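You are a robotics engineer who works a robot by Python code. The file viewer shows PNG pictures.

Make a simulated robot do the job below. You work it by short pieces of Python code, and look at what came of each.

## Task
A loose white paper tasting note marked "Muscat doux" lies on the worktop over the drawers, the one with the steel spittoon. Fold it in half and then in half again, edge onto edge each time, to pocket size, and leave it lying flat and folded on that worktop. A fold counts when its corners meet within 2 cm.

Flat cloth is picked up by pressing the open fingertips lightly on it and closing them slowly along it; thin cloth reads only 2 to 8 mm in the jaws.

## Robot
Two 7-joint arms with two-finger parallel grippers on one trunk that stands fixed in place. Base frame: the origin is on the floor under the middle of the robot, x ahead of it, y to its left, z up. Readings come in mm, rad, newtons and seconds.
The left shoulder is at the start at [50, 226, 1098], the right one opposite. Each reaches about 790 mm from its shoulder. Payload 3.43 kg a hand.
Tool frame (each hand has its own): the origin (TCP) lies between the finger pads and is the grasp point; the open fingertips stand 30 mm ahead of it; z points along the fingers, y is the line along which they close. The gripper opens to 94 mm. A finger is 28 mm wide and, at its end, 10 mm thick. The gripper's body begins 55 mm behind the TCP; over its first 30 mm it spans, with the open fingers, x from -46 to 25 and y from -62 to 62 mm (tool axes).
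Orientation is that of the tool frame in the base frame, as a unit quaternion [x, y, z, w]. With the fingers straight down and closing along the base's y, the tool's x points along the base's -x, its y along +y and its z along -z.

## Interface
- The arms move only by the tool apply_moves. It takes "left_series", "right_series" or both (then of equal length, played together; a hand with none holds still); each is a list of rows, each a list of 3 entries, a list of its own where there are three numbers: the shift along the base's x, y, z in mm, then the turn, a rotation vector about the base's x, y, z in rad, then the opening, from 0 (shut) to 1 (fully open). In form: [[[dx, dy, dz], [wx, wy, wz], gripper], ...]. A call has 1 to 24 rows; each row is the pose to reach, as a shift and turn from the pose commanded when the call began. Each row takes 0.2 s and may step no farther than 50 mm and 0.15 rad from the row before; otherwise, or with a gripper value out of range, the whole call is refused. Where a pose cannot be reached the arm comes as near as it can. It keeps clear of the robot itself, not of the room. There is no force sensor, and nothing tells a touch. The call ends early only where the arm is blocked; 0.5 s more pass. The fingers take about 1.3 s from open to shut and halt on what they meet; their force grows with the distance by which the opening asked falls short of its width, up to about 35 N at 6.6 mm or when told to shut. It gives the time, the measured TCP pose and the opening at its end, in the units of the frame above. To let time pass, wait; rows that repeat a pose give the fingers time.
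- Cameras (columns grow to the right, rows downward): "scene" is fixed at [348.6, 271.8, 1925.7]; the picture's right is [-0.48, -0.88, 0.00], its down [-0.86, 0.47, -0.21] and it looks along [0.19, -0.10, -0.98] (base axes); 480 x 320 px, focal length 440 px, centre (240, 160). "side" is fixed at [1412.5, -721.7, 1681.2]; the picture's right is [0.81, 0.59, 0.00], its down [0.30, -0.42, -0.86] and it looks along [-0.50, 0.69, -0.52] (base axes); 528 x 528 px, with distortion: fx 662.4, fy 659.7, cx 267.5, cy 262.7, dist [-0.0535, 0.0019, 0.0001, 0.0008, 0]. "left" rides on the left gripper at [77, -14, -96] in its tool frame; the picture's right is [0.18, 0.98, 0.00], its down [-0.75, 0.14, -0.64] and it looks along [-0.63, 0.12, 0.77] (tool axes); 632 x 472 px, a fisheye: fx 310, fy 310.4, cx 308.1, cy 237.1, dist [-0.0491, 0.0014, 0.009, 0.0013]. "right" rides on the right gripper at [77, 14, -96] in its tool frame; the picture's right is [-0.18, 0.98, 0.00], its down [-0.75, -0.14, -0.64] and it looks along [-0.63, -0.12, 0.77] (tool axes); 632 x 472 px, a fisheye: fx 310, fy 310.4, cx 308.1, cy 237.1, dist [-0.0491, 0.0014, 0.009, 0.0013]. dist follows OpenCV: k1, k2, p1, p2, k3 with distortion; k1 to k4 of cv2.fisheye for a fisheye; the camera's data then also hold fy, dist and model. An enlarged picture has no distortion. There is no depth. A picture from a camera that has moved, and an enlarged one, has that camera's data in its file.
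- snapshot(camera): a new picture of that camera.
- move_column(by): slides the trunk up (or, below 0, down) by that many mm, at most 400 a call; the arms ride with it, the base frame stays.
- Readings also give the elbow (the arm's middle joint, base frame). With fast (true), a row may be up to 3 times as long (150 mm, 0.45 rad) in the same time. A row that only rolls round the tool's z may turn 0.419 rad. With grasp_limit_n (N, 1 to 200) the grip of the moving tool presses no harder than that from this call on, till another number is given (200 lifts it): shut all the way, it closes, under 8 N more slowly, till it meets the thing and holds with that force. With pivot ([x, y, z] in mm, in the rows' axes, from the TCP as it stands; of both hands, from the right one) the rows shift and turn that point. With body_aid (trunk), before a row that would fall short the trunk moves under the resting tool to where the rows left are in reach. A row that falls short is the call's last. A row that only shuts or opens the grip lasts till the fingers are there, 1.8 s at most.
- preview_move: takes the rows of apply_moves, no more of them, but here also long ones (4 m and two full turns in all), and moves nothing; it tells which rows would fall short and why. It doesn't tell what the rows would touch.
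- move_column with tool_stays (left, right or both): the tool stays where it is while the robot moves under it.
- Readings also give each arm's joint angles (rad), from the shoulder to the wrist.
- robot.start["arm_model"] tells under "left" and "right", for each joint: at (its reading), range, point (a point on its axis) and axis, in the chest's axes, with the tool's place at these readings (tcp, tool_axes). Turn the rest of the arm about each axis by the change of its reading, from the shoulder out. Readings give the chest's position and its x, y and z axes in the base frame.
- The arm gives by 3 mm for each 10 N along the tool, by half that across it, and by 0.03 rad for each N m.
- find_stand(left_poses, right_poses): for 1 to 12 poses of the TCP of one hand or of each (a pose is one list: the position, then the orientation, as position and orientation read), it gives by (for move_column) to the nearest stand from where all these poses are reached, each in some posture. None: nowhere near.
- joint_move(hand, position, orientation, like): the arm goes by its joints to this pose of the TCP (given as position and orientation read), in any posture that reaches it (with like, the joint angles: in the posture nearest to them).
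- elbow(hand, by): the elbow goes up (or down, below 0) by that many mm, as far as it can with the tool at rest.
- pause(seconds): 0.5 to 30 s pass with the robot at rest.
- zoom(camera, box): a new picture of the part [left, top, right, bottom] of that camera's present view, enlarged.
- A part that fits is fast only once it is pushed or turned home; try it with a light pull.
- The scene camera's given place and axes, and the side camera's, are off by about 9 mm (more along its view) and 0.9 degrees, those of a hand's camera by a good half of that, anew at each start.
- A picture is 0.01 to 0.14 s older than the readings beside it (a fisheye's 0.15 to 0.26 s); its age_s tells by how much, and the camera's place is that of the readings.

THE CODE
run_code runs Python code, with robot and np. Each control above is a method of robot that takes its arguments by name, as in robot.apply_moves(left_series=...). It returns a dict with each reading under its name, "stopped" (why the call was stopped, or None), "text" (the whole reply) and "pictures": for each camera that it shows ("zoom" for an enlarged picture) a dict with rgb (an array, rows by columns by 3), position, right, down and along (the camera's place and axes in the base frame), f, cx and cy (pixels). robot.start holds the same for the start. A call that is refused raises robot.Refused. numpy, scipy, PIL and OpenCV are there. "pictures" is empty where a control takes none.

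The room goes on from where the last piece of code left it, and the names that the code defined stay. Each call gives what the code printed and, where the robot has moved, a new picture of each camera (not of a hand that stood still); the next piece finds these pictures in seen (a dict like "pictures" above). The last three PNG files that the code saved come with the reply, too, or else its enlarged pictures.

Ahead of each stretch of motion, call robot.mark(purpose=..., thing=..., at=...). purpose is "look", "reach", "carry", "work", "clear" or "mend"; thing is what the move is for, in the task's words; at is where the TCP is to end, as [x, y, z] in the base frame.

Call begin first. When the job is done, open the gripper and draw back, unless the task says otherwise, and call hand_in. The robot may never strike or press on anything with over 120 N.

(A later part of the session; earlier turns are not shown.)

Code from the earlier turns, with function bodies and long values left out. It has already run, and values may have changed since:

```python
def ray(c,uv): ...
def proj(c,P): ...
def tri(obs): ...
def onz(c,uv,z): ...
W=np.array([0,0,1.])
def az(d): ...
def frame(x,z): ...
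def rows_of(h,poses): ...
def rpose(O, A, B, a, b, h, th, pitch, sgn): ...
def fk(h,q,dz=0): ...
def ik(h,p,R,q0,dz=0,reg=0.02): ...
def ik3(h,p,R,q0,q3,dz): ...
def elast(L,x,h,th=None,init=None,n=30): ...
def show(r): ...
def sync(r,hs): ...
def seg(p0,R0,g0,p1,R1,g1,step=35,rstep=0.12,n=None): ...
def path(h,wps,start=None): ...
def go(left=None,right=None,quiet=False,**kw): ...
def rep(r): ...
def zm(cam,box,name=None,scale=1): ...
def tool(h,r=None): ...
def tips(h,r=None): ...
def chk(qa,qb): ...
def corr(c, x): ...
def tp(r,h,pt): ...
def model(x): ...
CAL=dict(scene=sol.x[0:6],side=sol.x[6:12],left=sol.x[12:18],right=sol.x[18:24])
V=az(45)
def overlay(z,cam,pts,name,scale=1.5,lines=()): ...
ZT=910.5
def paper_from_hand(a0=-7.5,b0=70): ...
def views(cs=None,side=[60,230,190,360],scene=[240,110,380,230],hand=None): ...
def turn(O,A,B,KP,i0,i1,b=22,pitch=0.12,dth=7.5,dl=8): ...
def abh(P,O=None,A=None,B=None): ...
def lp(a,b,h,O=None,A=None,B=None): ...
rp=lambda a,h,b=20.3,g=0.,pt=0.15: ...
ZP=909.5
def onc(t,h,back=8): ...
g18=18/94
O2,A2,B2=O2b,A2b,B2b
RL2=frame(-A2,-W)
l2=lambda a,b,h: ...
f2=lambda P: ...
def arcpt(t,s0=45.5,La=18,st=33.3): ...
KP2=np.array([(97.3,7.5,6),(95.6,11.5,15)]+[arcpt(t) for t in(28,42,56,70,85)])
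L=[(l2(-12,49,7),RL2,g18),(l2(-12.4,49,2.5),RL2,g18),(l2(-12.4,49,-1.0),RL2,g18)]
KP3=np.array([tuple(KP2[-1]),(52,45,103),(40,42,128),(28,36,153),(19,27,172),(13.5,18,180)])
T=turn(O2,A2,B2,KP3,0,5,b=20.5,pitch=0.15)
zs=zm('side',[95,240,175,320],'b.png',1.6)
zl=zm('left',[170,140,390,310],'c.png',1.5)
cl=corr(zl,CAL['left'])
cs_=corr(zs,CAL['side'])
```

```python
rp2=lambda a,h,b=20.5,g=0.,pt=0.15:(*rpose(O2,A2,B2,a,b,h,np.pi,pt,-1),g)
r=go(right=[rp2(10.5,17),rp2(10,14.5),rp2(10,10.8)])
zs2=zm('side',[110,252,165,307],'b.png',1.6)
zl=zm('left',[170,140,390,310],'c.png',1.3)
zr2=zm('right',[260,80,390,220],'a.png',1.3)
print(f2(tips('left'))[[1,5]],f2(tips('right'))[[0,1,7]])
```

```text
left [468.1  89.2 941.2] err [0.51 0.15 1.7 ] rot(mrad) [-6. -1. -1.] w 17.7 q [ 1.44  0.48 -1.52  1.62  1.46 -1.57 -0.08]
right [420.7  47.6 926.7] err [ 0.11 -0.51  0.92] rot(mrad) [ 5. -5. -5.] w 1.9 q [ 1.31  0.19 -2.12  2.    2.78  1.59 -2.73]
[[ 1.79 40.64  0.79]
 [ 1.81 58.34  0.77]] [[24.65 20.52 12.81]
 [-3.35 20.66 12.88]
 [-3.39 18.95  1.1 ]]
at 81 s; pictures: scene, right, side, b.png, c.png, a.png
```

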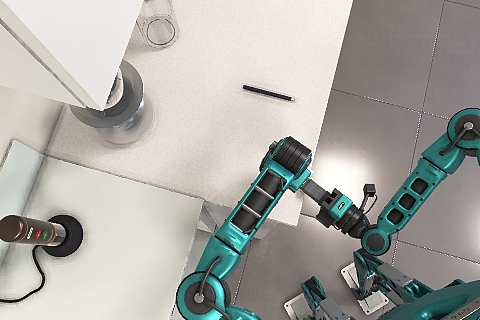

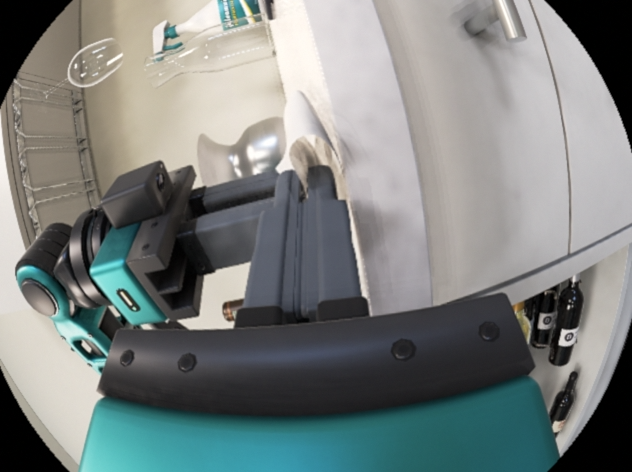

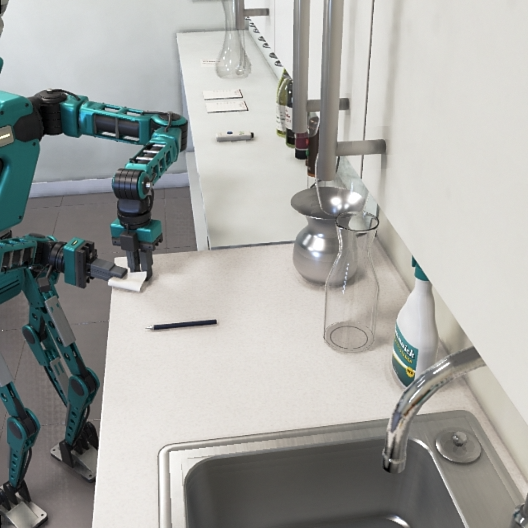

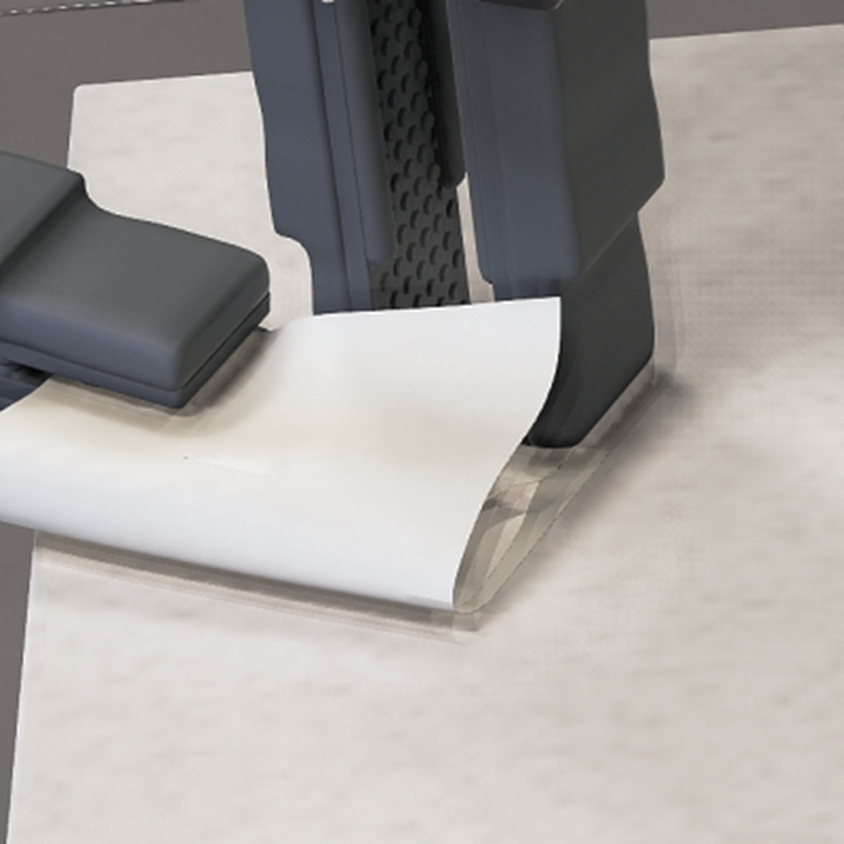

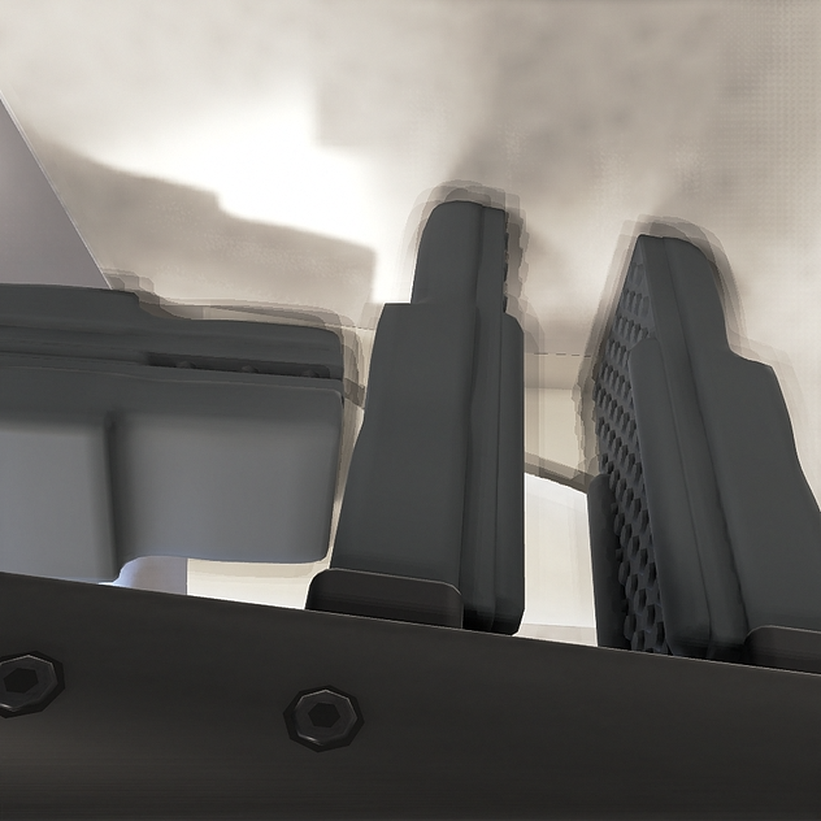

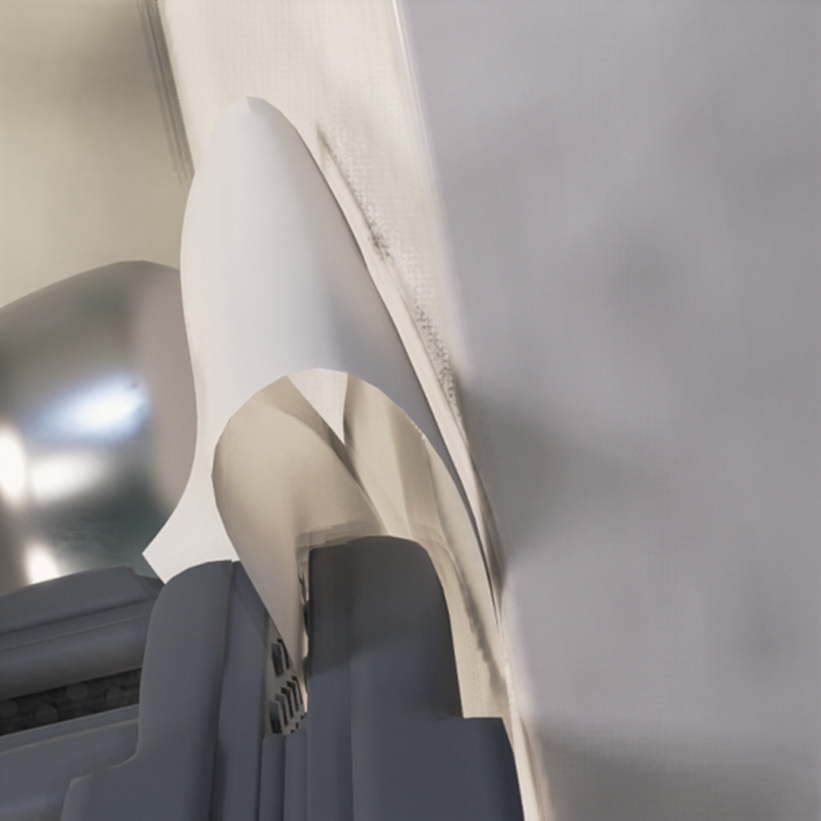

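```python
robot.mark(purpose='work',thing='tasting note, crease of the second fold',at=list(map(float,l2(50,56,2))))
L=[(l2(-12.4,49,-1),RL2,g18),(l2(-13,49,3.5),RL2,g18),(l2(-19,49,7),RL2,g18),(l2(-25,50,17),RL2,g18),(l2(-20,51,33),RL2,.15),(l2(0,53,44),RL2,.1),(l2(25,55,44),RL2,.05),(l2(44,56,37),RL2,0),(l2(48,56,31),RL2,0),(l2(48.5,56,29),RL2,0)]
r=go(left=L,right=[rp2(10.2,10.0)])
zs=zm('side',[100,245,170,315],'b.png',1.6)
zl=zm('left',[180,40,420,230],'c.png',1.5)
zr=zm('right',[240,50,390,220],'a.png',1.3)
print(f2(tips('left'))[[0,1]],f2(tips('right'))[[0,1,7]])
```

```text
left [494.   33.2 969.9] err [-0.99 -1.02  0.4 ] rot(mrad) [-1. -2. -5.] w 0.1 q [ 1.5   0.27 -1.5   1.39  1.49 -1.61 -0.11]
right [420.   47.1 927.1] err [-0.66 -0.82  2.12] rot(mrad) [ 4. -8. -2.] w 1.9 q [ 1.3   0.19 -2.13  1.99  2.77  1.58 -2.72]
[[35.16 54.78 29.38]
 [63.16 54.63 29.42]] [[24.79 19.75 13.31]
 [-3.21 19.79 13.34]
 [-3.23 18.12  1.56]]
at 84 s; pictures: scene, left, side, b.png, c.png, a.png
```

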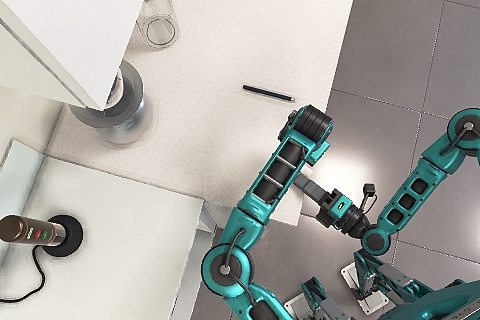

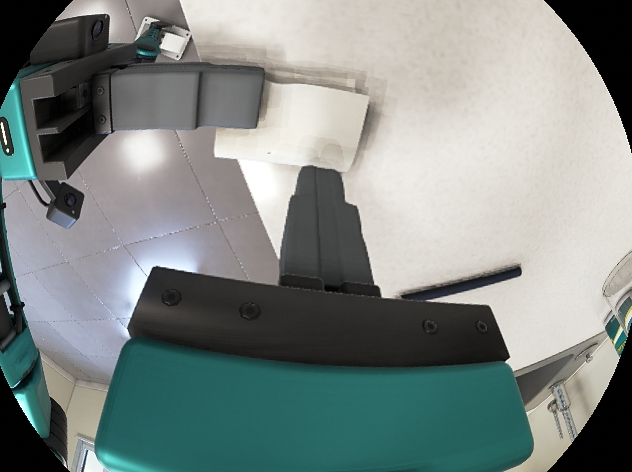

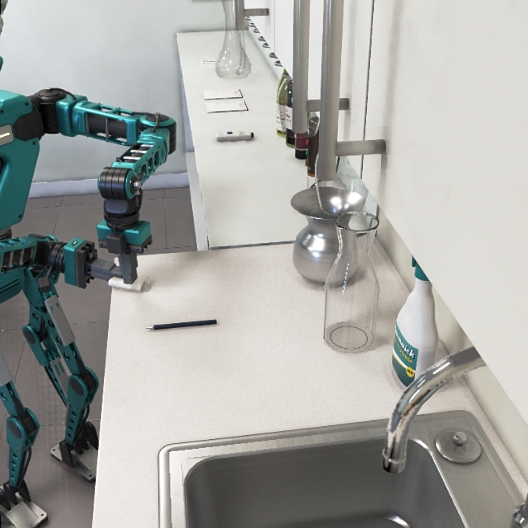

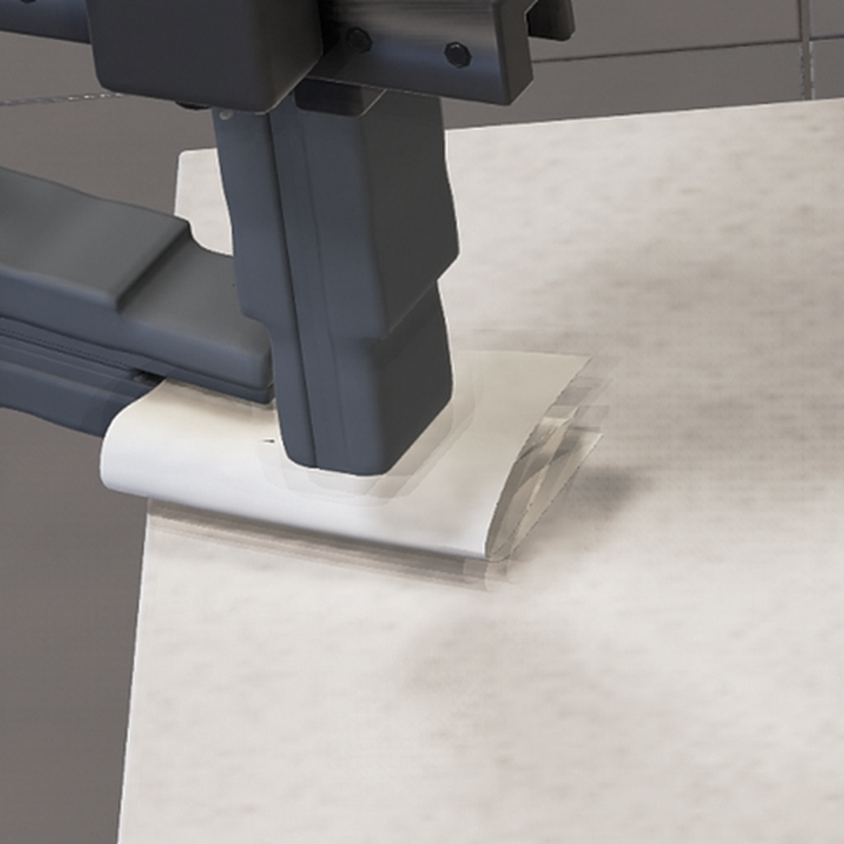

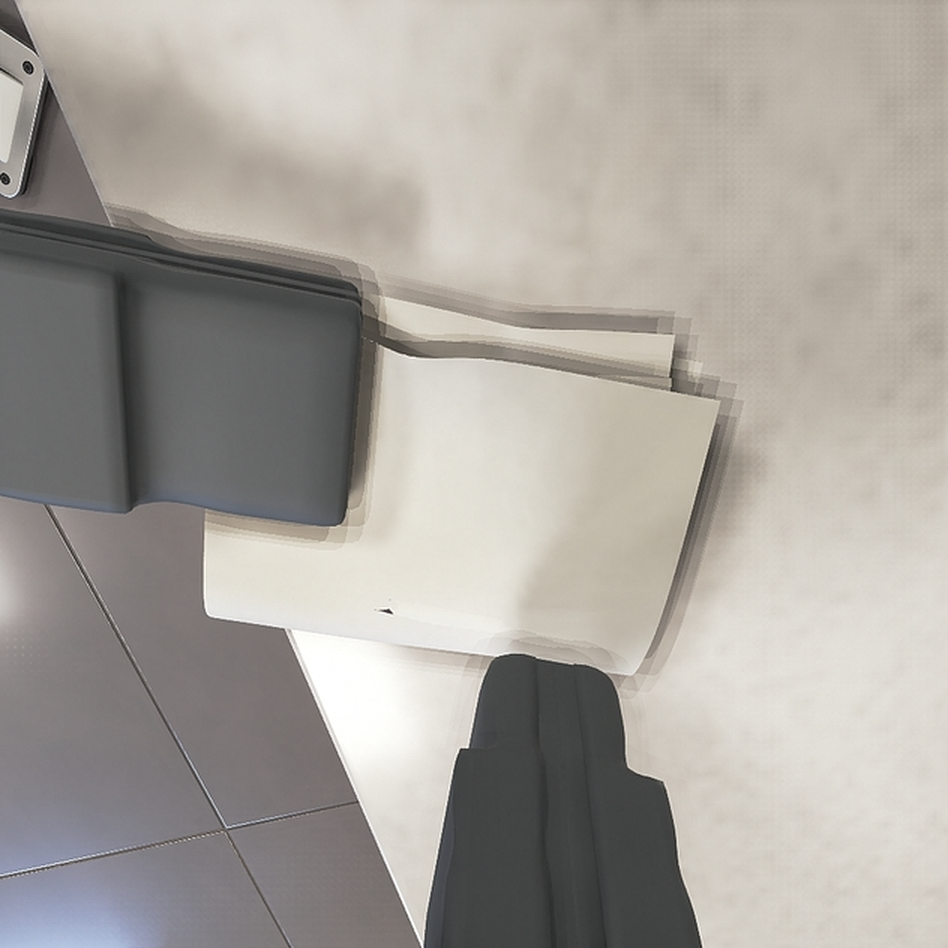

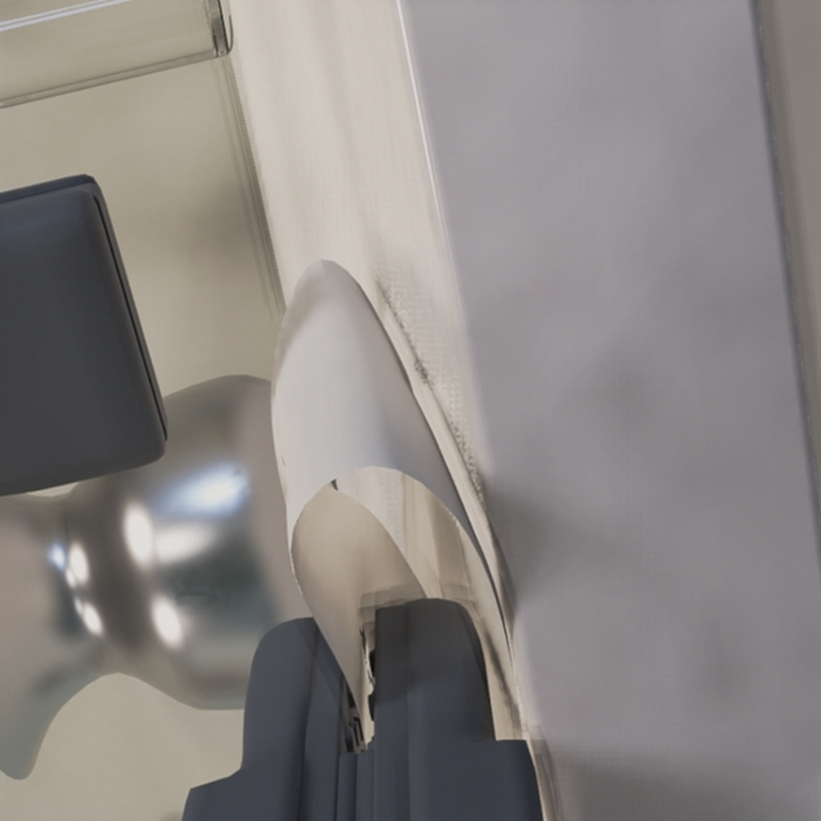

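```python
cl=corr(zl,CAL['left']);cs_=corr(zs,CAL['side'])
for nm,pl,ps_ in(('outer flap',(719,401),(591,355)),('bottom',(672,335),(603,433)),('apex far',(632,674),(486,555)),('apex near',(206,610),(101,470))):
    P,e=tri([(cl,np.array(pl)/1.5),(cs_,np.array(ps_)/1.6)]);print(nm,f2(P),e)
print('inner flap',f2(onz(cl,np.array((672,379))/1.5,ZT+6)),'low edge',f2(onz(cl,np.array((385,297))/1.5,ZT)),'flap edge',f2(onz(cl,np.array((365,339))/1.5,ZT+12)),f2(onz(cl,np.array((500,360))/1.5,ZT+16)))
```

```text
outer flap [-2.04 72.89 16.6 ] [0.8, 0.8]
bottom [-6.5  69.13 -3.77] [0.9, 0.9]
apex far [47.03 74.89  5.23] [0.9, 0.9]
apex near [46.81  0.11  9.25] [0.3, 0.3]
inner flap [-1.93 68.27  6.  ] low edge [-3.35 24.67  0.  ] flap edge [ 0.2  23.47 12.  ] [-1.58 42.39 16.  ]
at 84 s; pictures: none, as the robot has not moved
```

```python
L=[(l2(46.5,57,h),RL2,0) for h in(22,16,11,7,3.5,0,-3)]
r=go(left=L)
zs=zm('side',[100,245,170,315],'b.png',1.6)
zl=zm('left',[170,40,430,250],'c.png',1.5)
zr=zm('right',[240,50,390,220],'a.png',1.3)
print(f2(tips('left'))[[0,1]],f2(tips('right'))[[0,1,7]])
```

```text
left [494.9  36.6 940.9] err [-0.35  0.16  3.4 ] rot(mrad) [ 2. -1. -5.] w 0.1 q [ 1.45  0.28 -1.52  1.39  1.45 -1.57 -0.12]
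right [420.   47.4 927.1] err [-0.66 -0.52  2.12] rot(mrad) [ 6. -4.  0.] w 1.9 q [ 1.3   0.19 -2.13  1.99  2.77  1.58 -2.72]
[[32.19 56.8   0.42]
 [60.19 56.65  0.38]] [[24.44 19.86 13.16]
 [-3.56 19.86 13.28]
 [-3.61 18.14  1.5 ]]
at 85 s; pictures: scene, left, side, b.png, c.png, a.png
```

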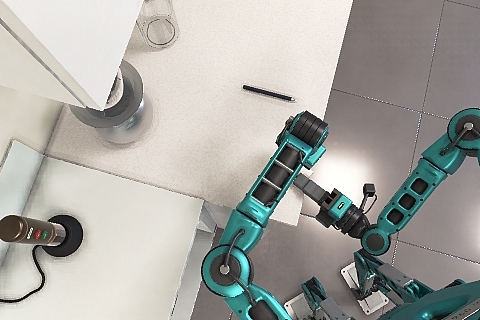

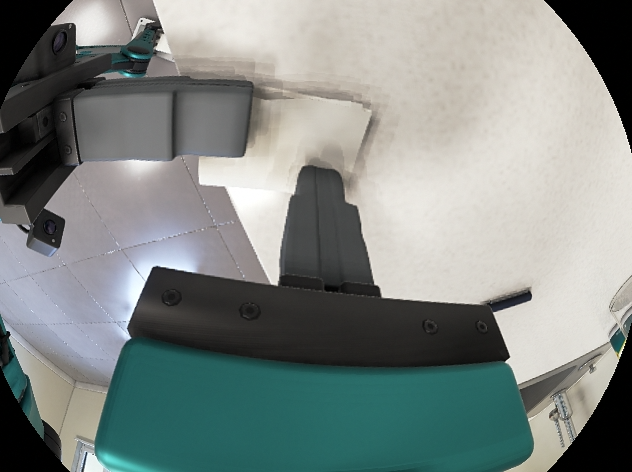

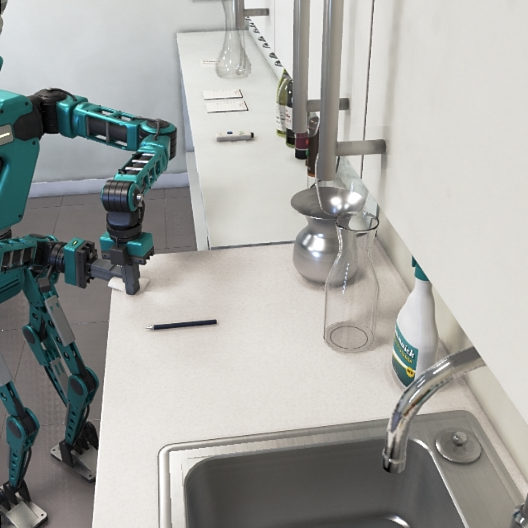

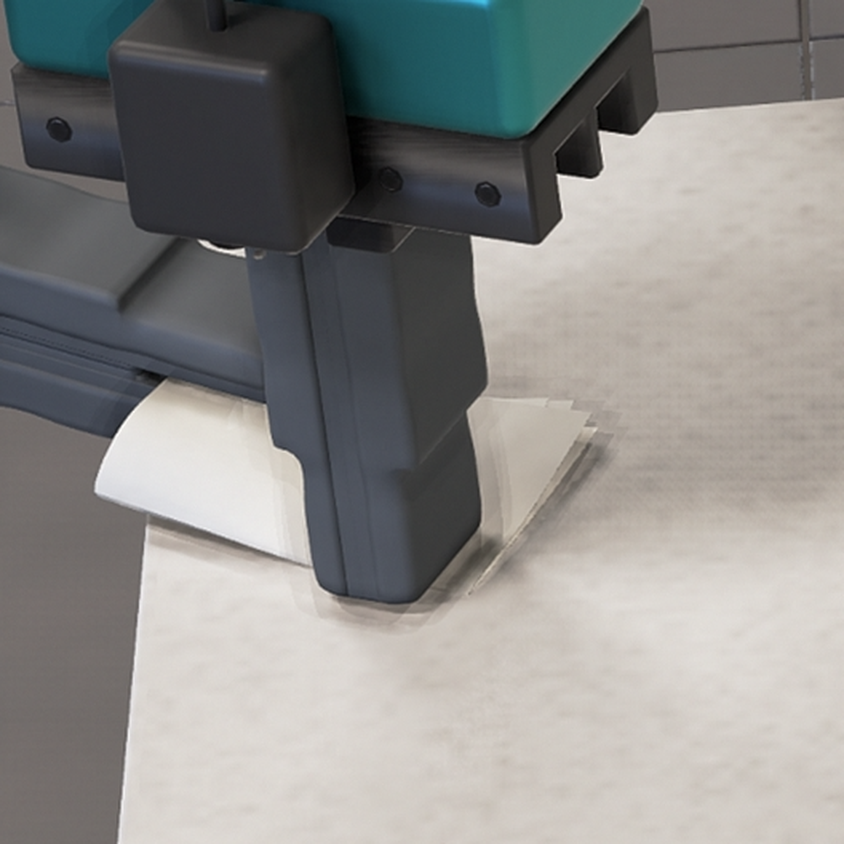

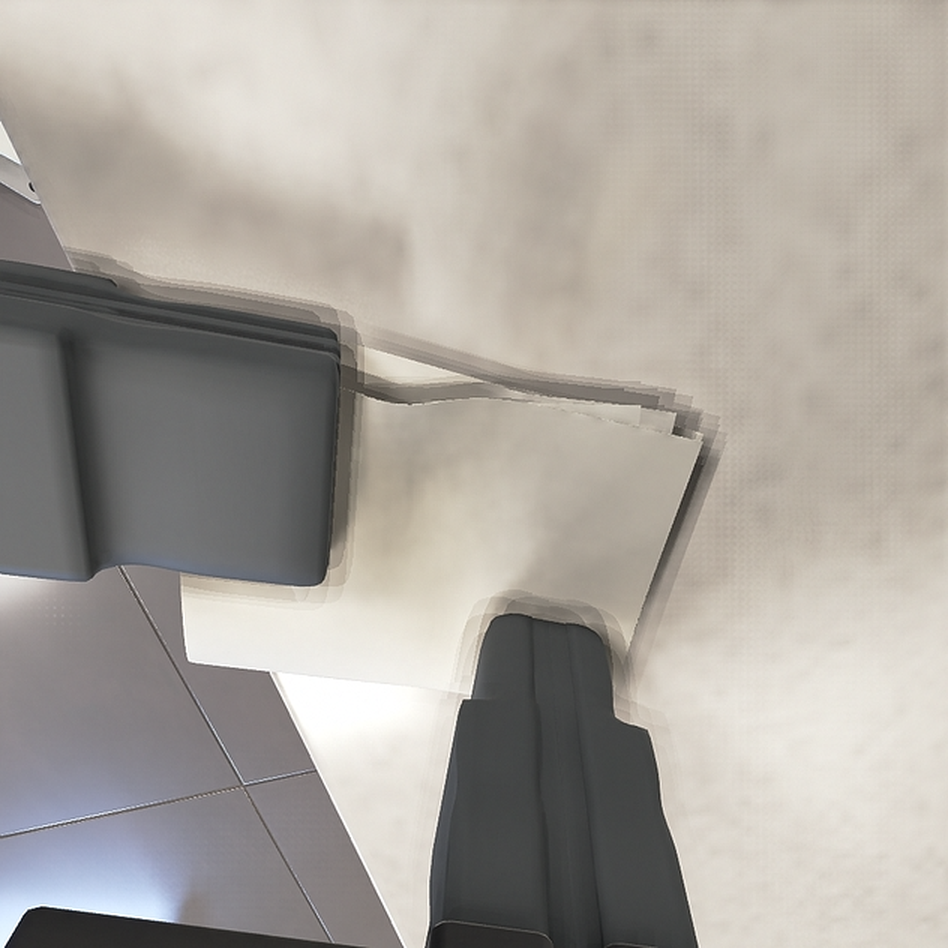

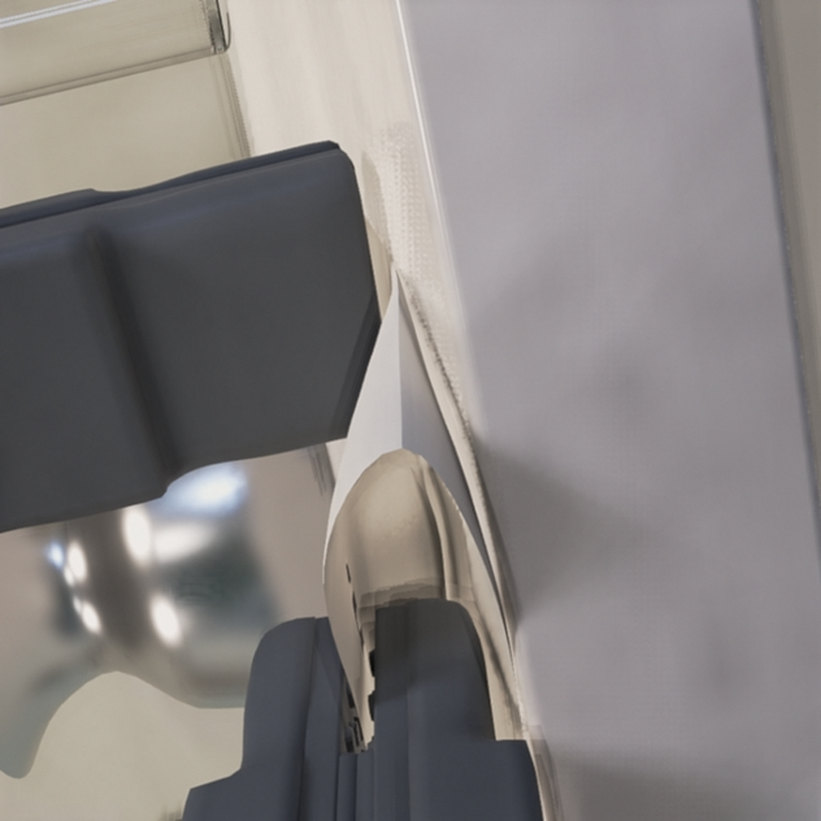

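```python
robot.mark(purpose='clear',thing='tasting note',at=list(map(float,rp2(10,19,-32)[0])))
g7=7/94
Rr=[rp2(10.3,14),rp2(10.3,15.7,g=g7),rp2(10.3,15.9,g=g7),rp2(10.3,16,14,g7),rp2(10.3,16.3,4,g7),rp2(10.3,17,-10,g7),rp2(12,19,-32,g7)]
r=go(right=Rr)
zs=zm('side',[100,245,170,315],'b.png',1.4)
zr=zm('right',[240,30,390,200],'a.png',1.2)
zl=zm('left',[170,40,430,250],'c.png',1.3)
```

```text
left [495.1  36.7 940.6] err [-0.15  0.26  3.1 ] rot(mrad) [ 0. -3. -5.] w 0.1 q [ 1.45  0.28 -1.52  1.39  1.45 -1.57 -0.12]
right [370.9  27.  933.5] err [-1.04 -1.27 -0.48] rot(mrad) [ 2. -1. -0.] w 7.5 q [ 1.27  0.22 -2.17  2.17  2.71  1.74 -2.77]
at 87 s; pictures: scene, right, side, b.png, a.png, c.png
```

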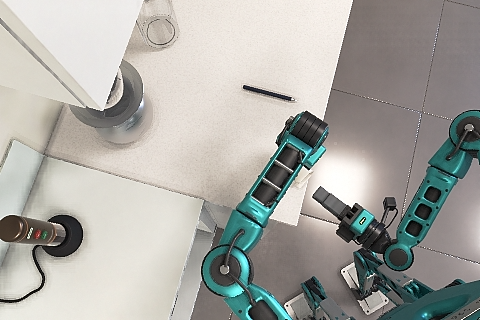

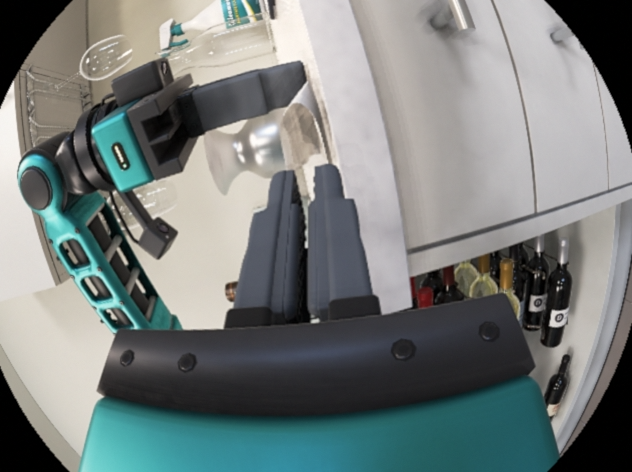

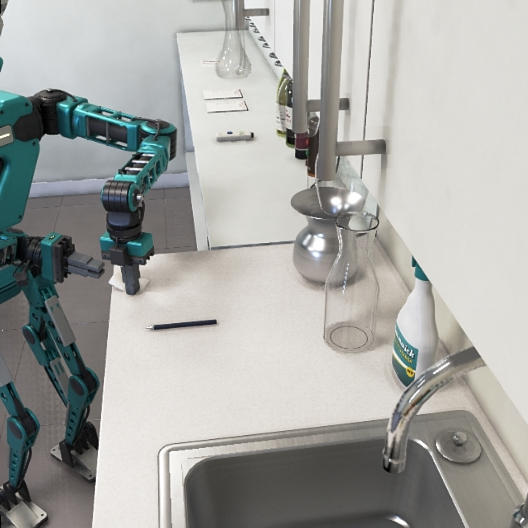

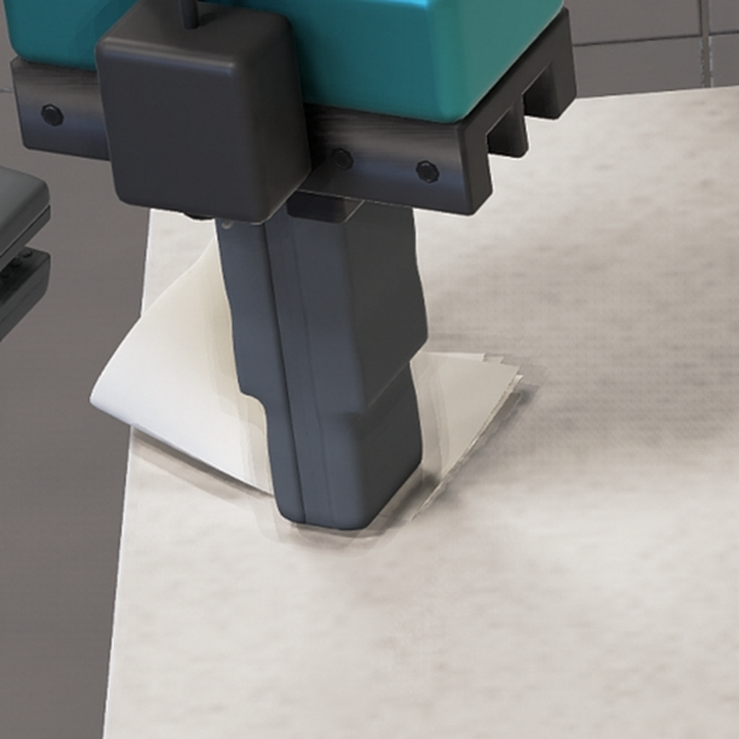

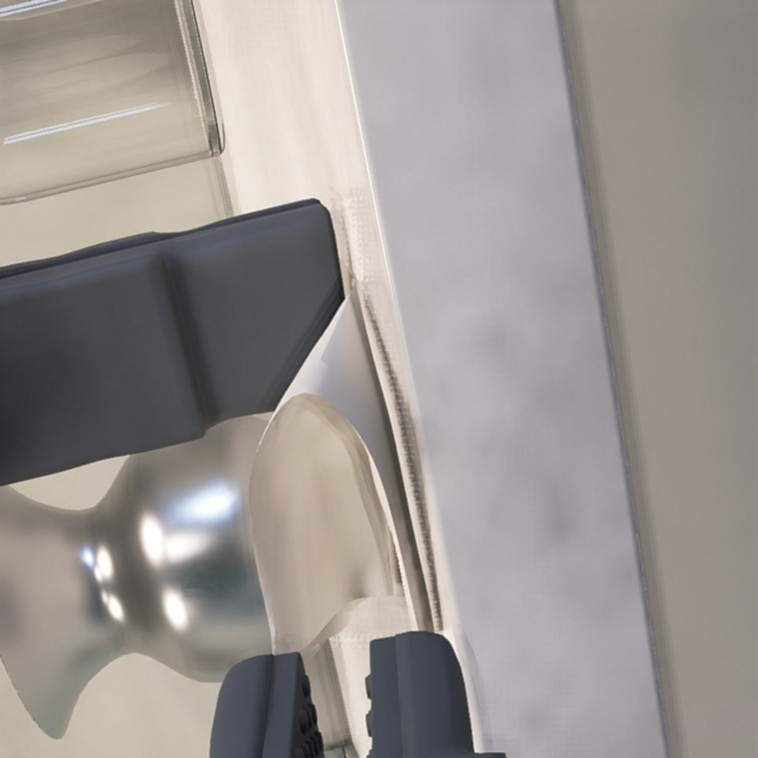

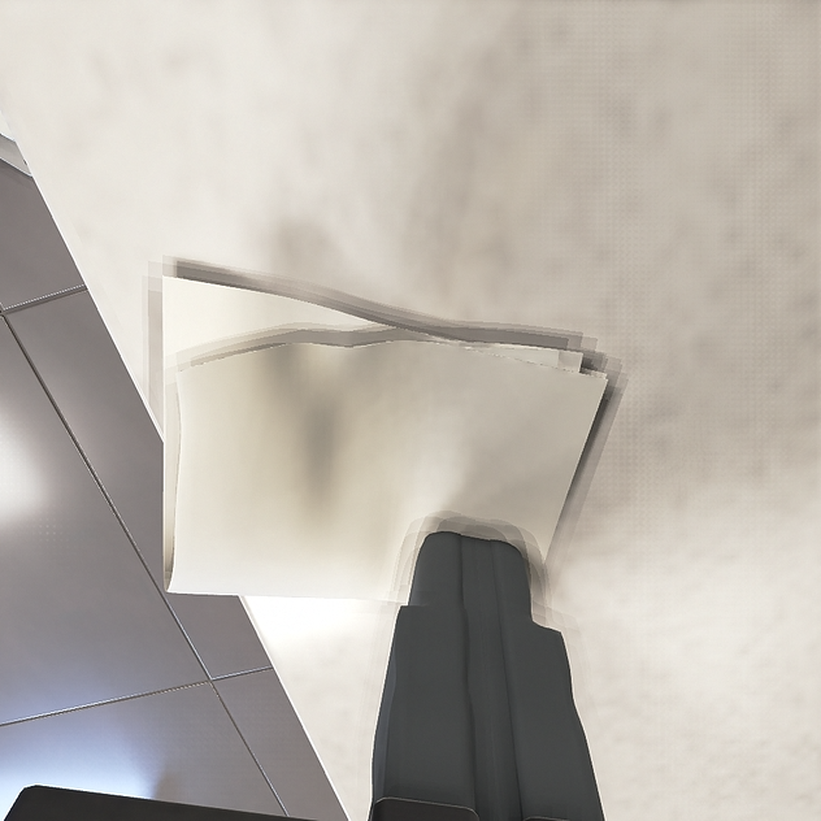

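```python
O3=O2+70*V
l3=lambda a,b,h:lp(a,b,h,O3,A2,B2)
f3=lambda P:abh(P,O3,A2,B2)
robot.mark(purpose='carry',thing='tasting note',at=list(map(float,l3(46.5,57,-1.5))))
L=seg(l2(46.5,57,-1.8),RL2,0,l3(46.5,57,-1.5),RL2,0,n=8)
r=go(left=L,quiet=True)
robot.mark(purpose='work',thing='tasting note, crease of the second fold',at=list(map(float,l3(46,36,0))))
L=[(l3(46.5,57,5),RL2,0),(l3(47,56,15),RL2,0),(l3(47,48,25),RL2,0),(l3(47,39,28),RL2,0),(l3(47,37,27),RL2,0)]
r=go(left=L)
zs=zm('side',[130,243,200,313],'b.png',1.4)
zr=zm('right',[240,10,360,150],'a.png',1.3)
zl=zm('left',[200,30,440,230],'c.png',1.5)
```

```text
left [525.5  78.1 967.6] err [-0.62 -0.52  0.1 ] rot(mrad) [-3. -0. -1.] w 0.1 q [ 1.5   0.34 -1.5   1.31  1.5  -1.6  -0.26]
right [370.9  26.8 934.3] err [-1.04 -1.47  0.32] rot(mrad) [ 4. -1.  1.] w 7.5 q [ 1.27  0.22 -2.17  2.17  2.71  1.74 -2.77]
at 91 s; pictures: scene, left, side, b.png, a.png, c.png
```

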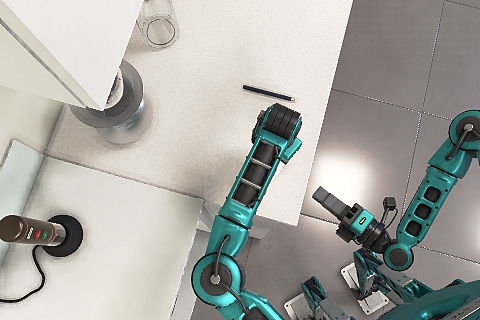

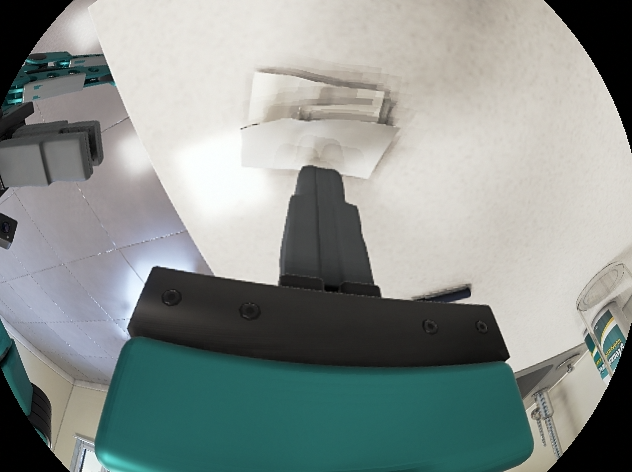

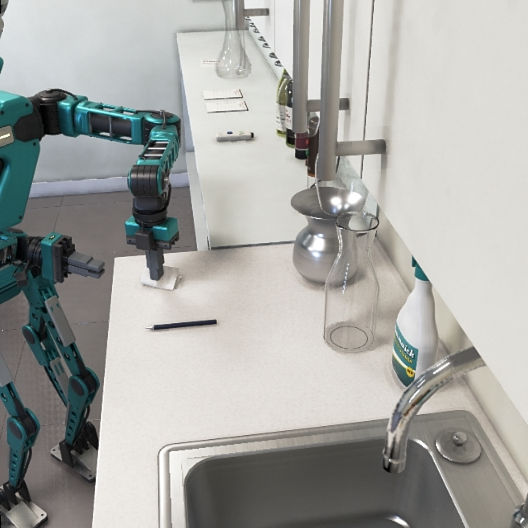

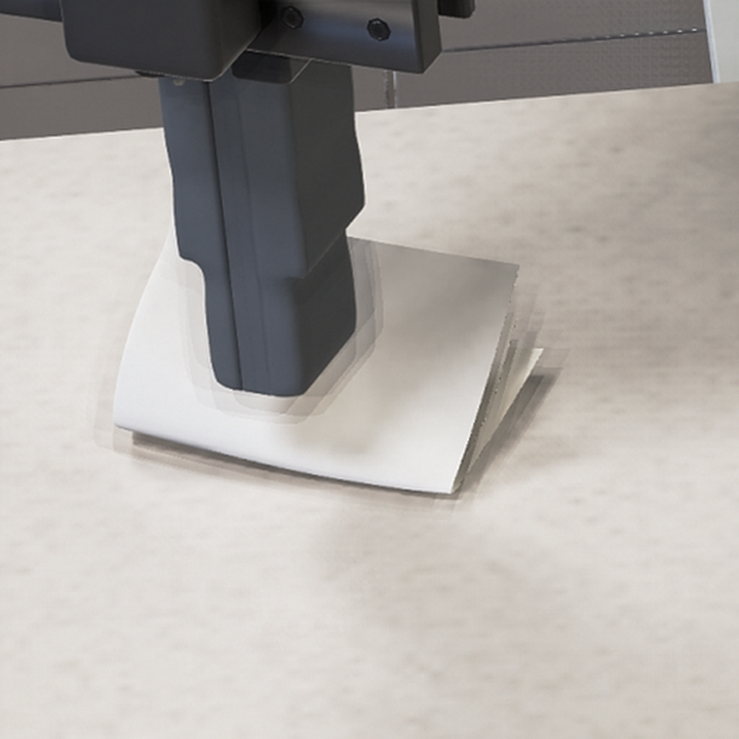

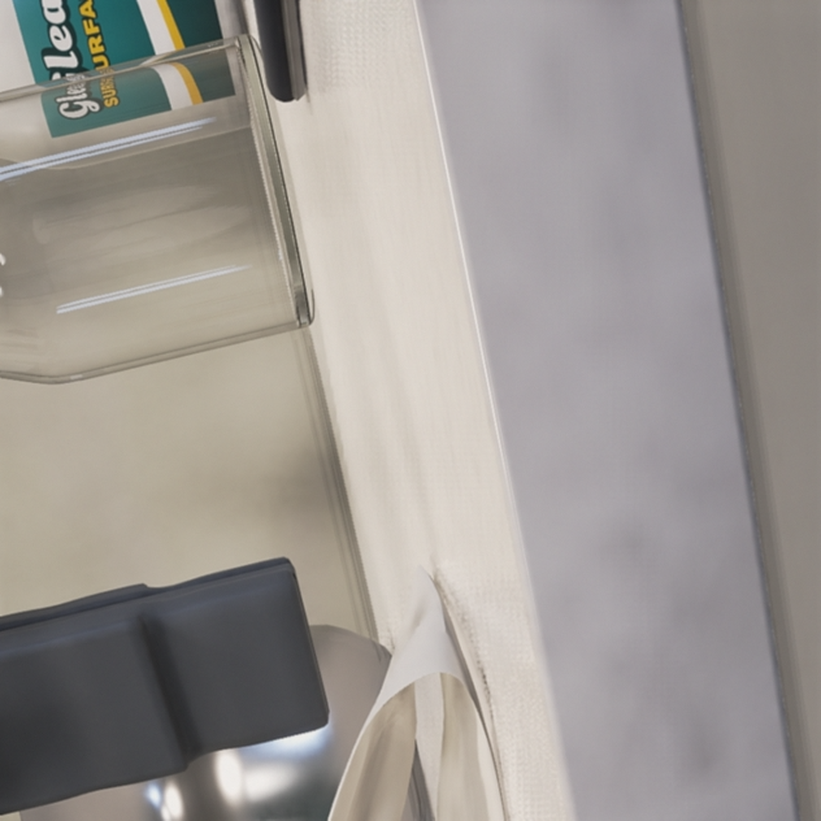

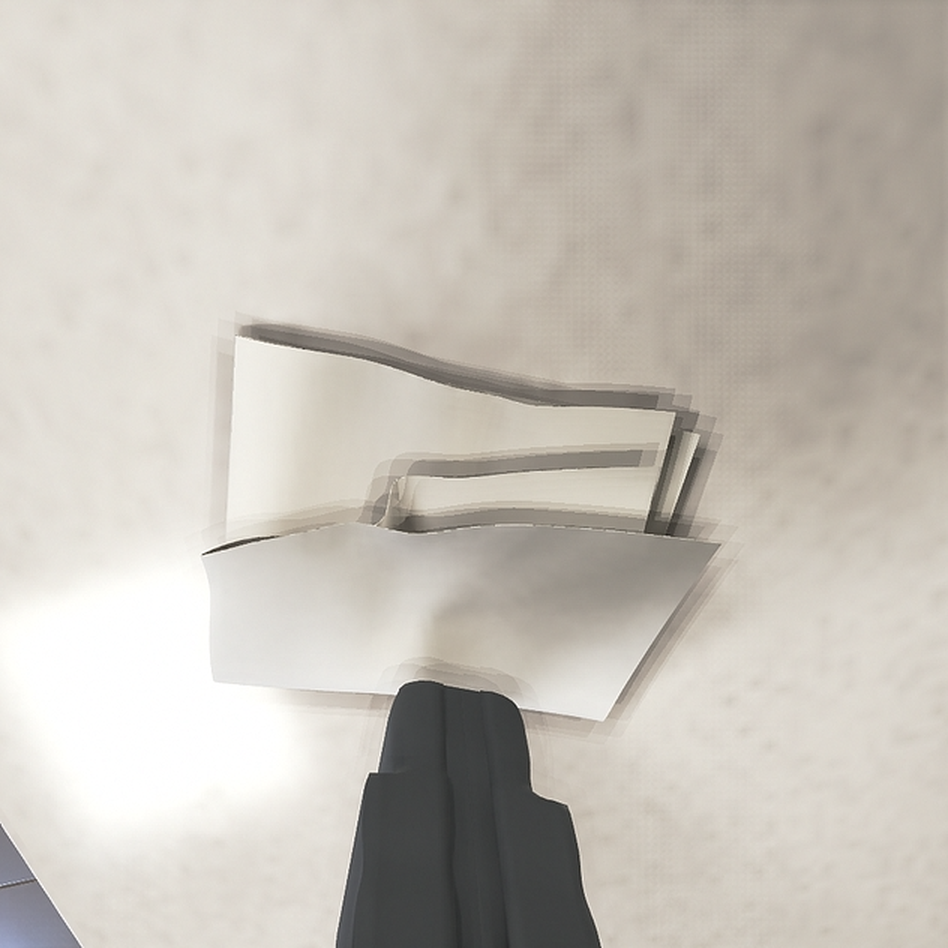

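```python
cl=corr(zl,CAL['left']);cs_=corr(zs,CAL['side'])
for nm,pl,ps_ in(('outer flap',(721,544),(519,264)),('bottom',(699,434),(543,349)),('apex far',(603,720),(452,492)),('apex near',(212,681),(114,424))):
    P,e=tri([(cl,np.array(pl)/1.5),(cs_,np.array(ps_)/1.4)]);print(nm,f3(P),e)
L=[(l3(45,36,h),RL2,0) for h in(21,15,10,6,2,-1,-4)]
r=go(left=L)
zs=zm('side',[130,243,200,313],'b.png',1.4)
zr=zm('right',[260,80,360,200],'a.png',1.3)
zl=zm('left',[200,40,440,240],'c.png',1.5)
```

```text
outer flap [ 3.67 69.61 28.73] [0.0, 0.0]
bottom [-4.51 69.36  3.25] [0.1, 0.1]
apex far [47.24 71.19  0.97] [0.1, 0.1]
apex near [50.19 -1.77  6.32] [0.7, 0.7]
left [524.9  79.3 940.4] err [ 0.4  -0.86  3.9 ] rot(mrad) [-4. -2. -1.] w 0.1 q [ 1.46  0.35 -1.51  1.31  1.46 -1.56 -0.26]
right [370.3  26.8 934.5] err [-1.64 -1.47  0.52] rot(mrad) [ 3. -3.  2.] w 7.5 q [ 1.27  0.21 -2.17  2.17  2.71  1.74 -2.77]
at 92 s; pictures: scene, left, side, b.png, a.png, c.png
```

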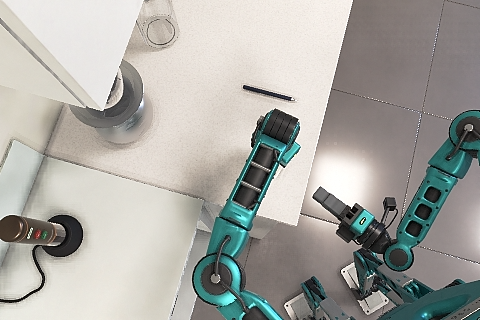

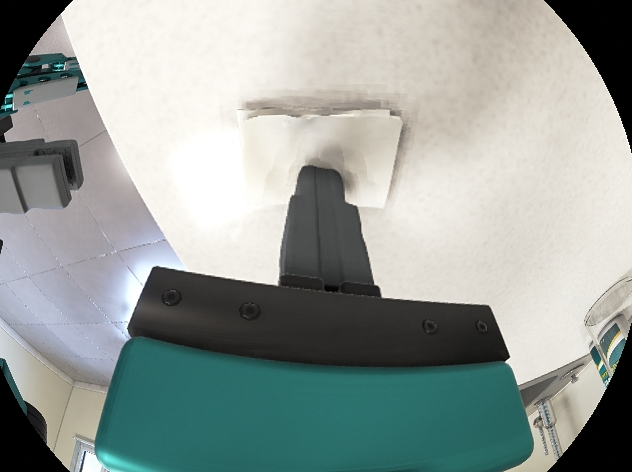

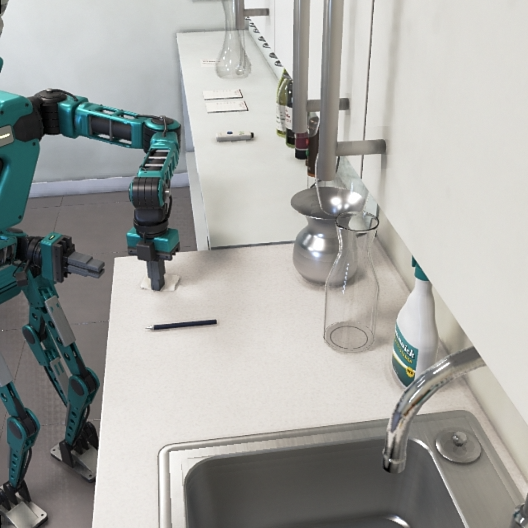

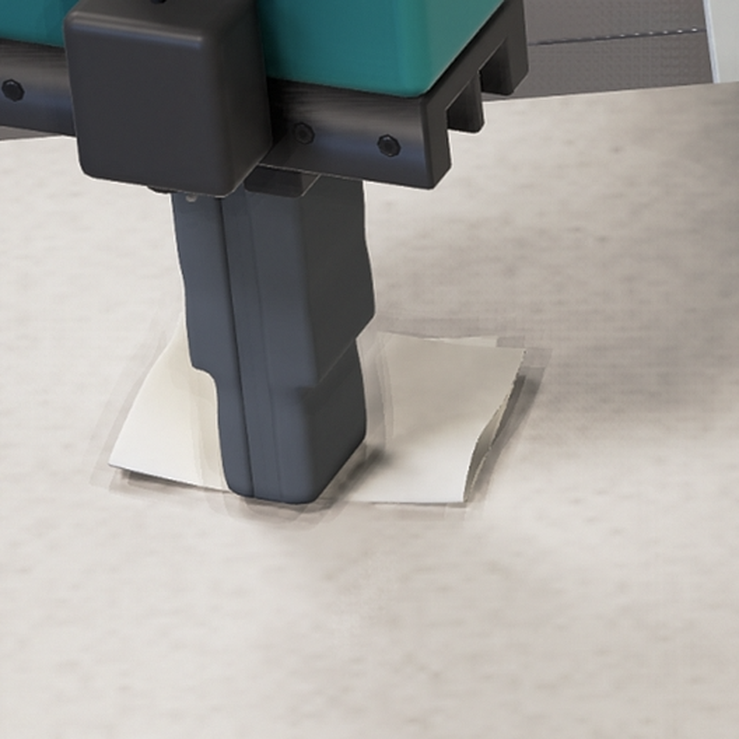

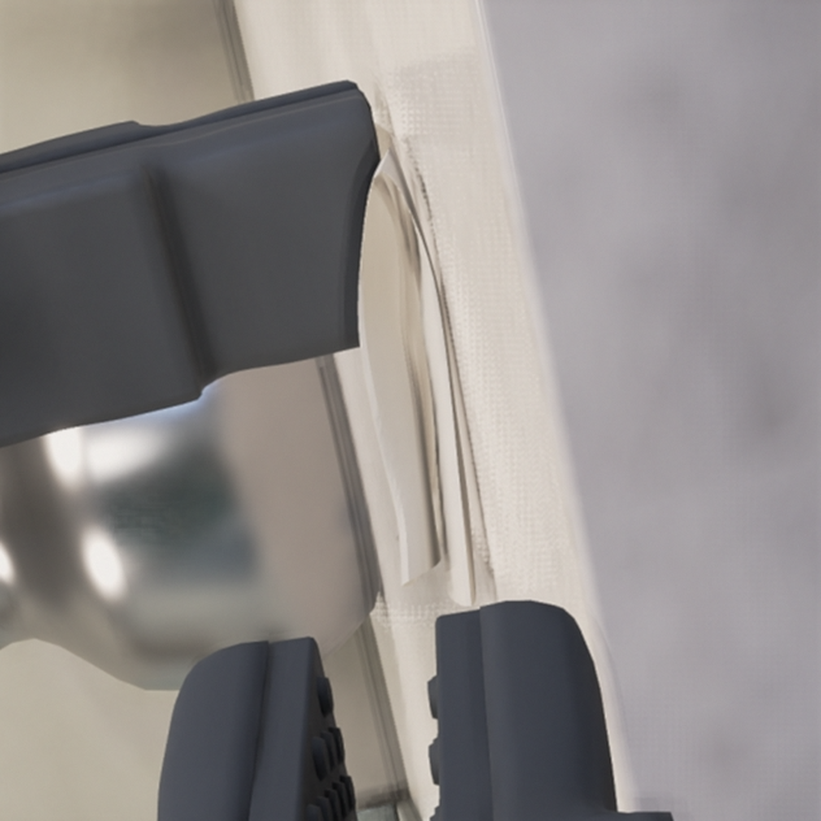

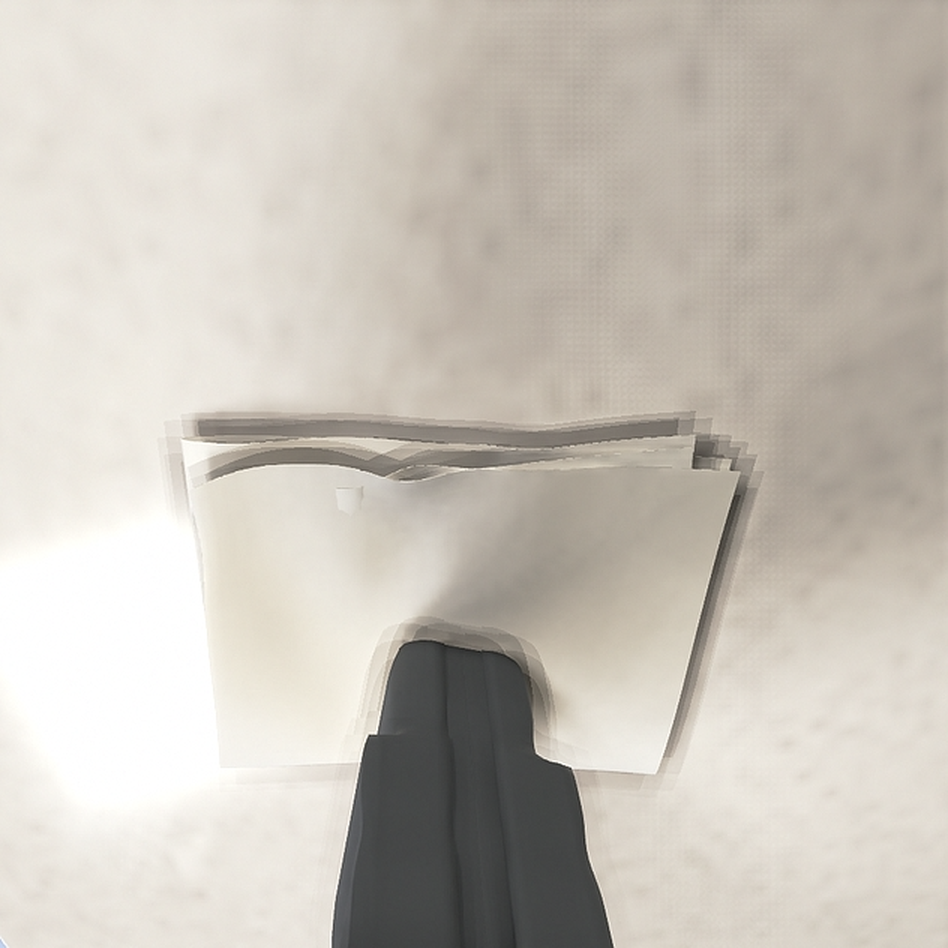

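```python
cl=corr(zl,CAL['left']);cs_=corr(zs,CAL['side'])
Pf=tri([(cl,np.array((657,773))/1.5),(cs_,np.array((464,501))/1.4)])[0];Pn=tri([(cl,np.array((220,768))/1.5),(cs_,np.array((108,464))/1.4)])[0]
print(f3(Pf),f3(Pn))
dB=Pf-Pn;dB[2]=0;dB/=np.linalg.norm(dB);dA=np.cross(dB,W);print(np.degrees(np.arctan2(dA[1],dA[0])));RLc=frame(-dA,-W)
def onc(t,h,back=7):
    P=(Pn+t*dB-back*dA).copy();P[2]=ZT+30+h;return P
robot.mark(purpose='work',thing='tasting note, crease of the second fold',at=list(map(float,onc(9,0))))
L=[(l3(45,36,4),RL2,0),(l3(45,35,13),RL2,0),(onc(26,21),RLc,0),(onc(13,22),RLc,0),(onc(10,17),RLc,0)]
r=go(left=L)
zs=zm('side',[125,243,195,313],'b.png',1.4)
zr=zm('right',[260,80,360,200],'a.png',1.3)
zl=zm('left',[230,40,470,240],'c.png',1.5)
```

```text
[48.92 74.49  0.47] [59.95  1.98  3.27]
-61.34832391913375
left [503.5  65.2 958.1] err [ 0.43 -0.22  0.6 ] rot(mrad) [ 0. -0.  5.] w 0.1 q [ 1.5   0.35 -1.51  1.41  1.5  -1.59 -0.01]
right [370.9  26.8 934.3] err [-1.04 -1.47  0.32] rot(mrad) [ 5. -3. -1.] w 7.5 q [ 1.27  0.22 -2.16  2.17  2.71  1.75 -2.78]
at 93 s; pictures: scene, left, side, b.png, a.png, c.png
```

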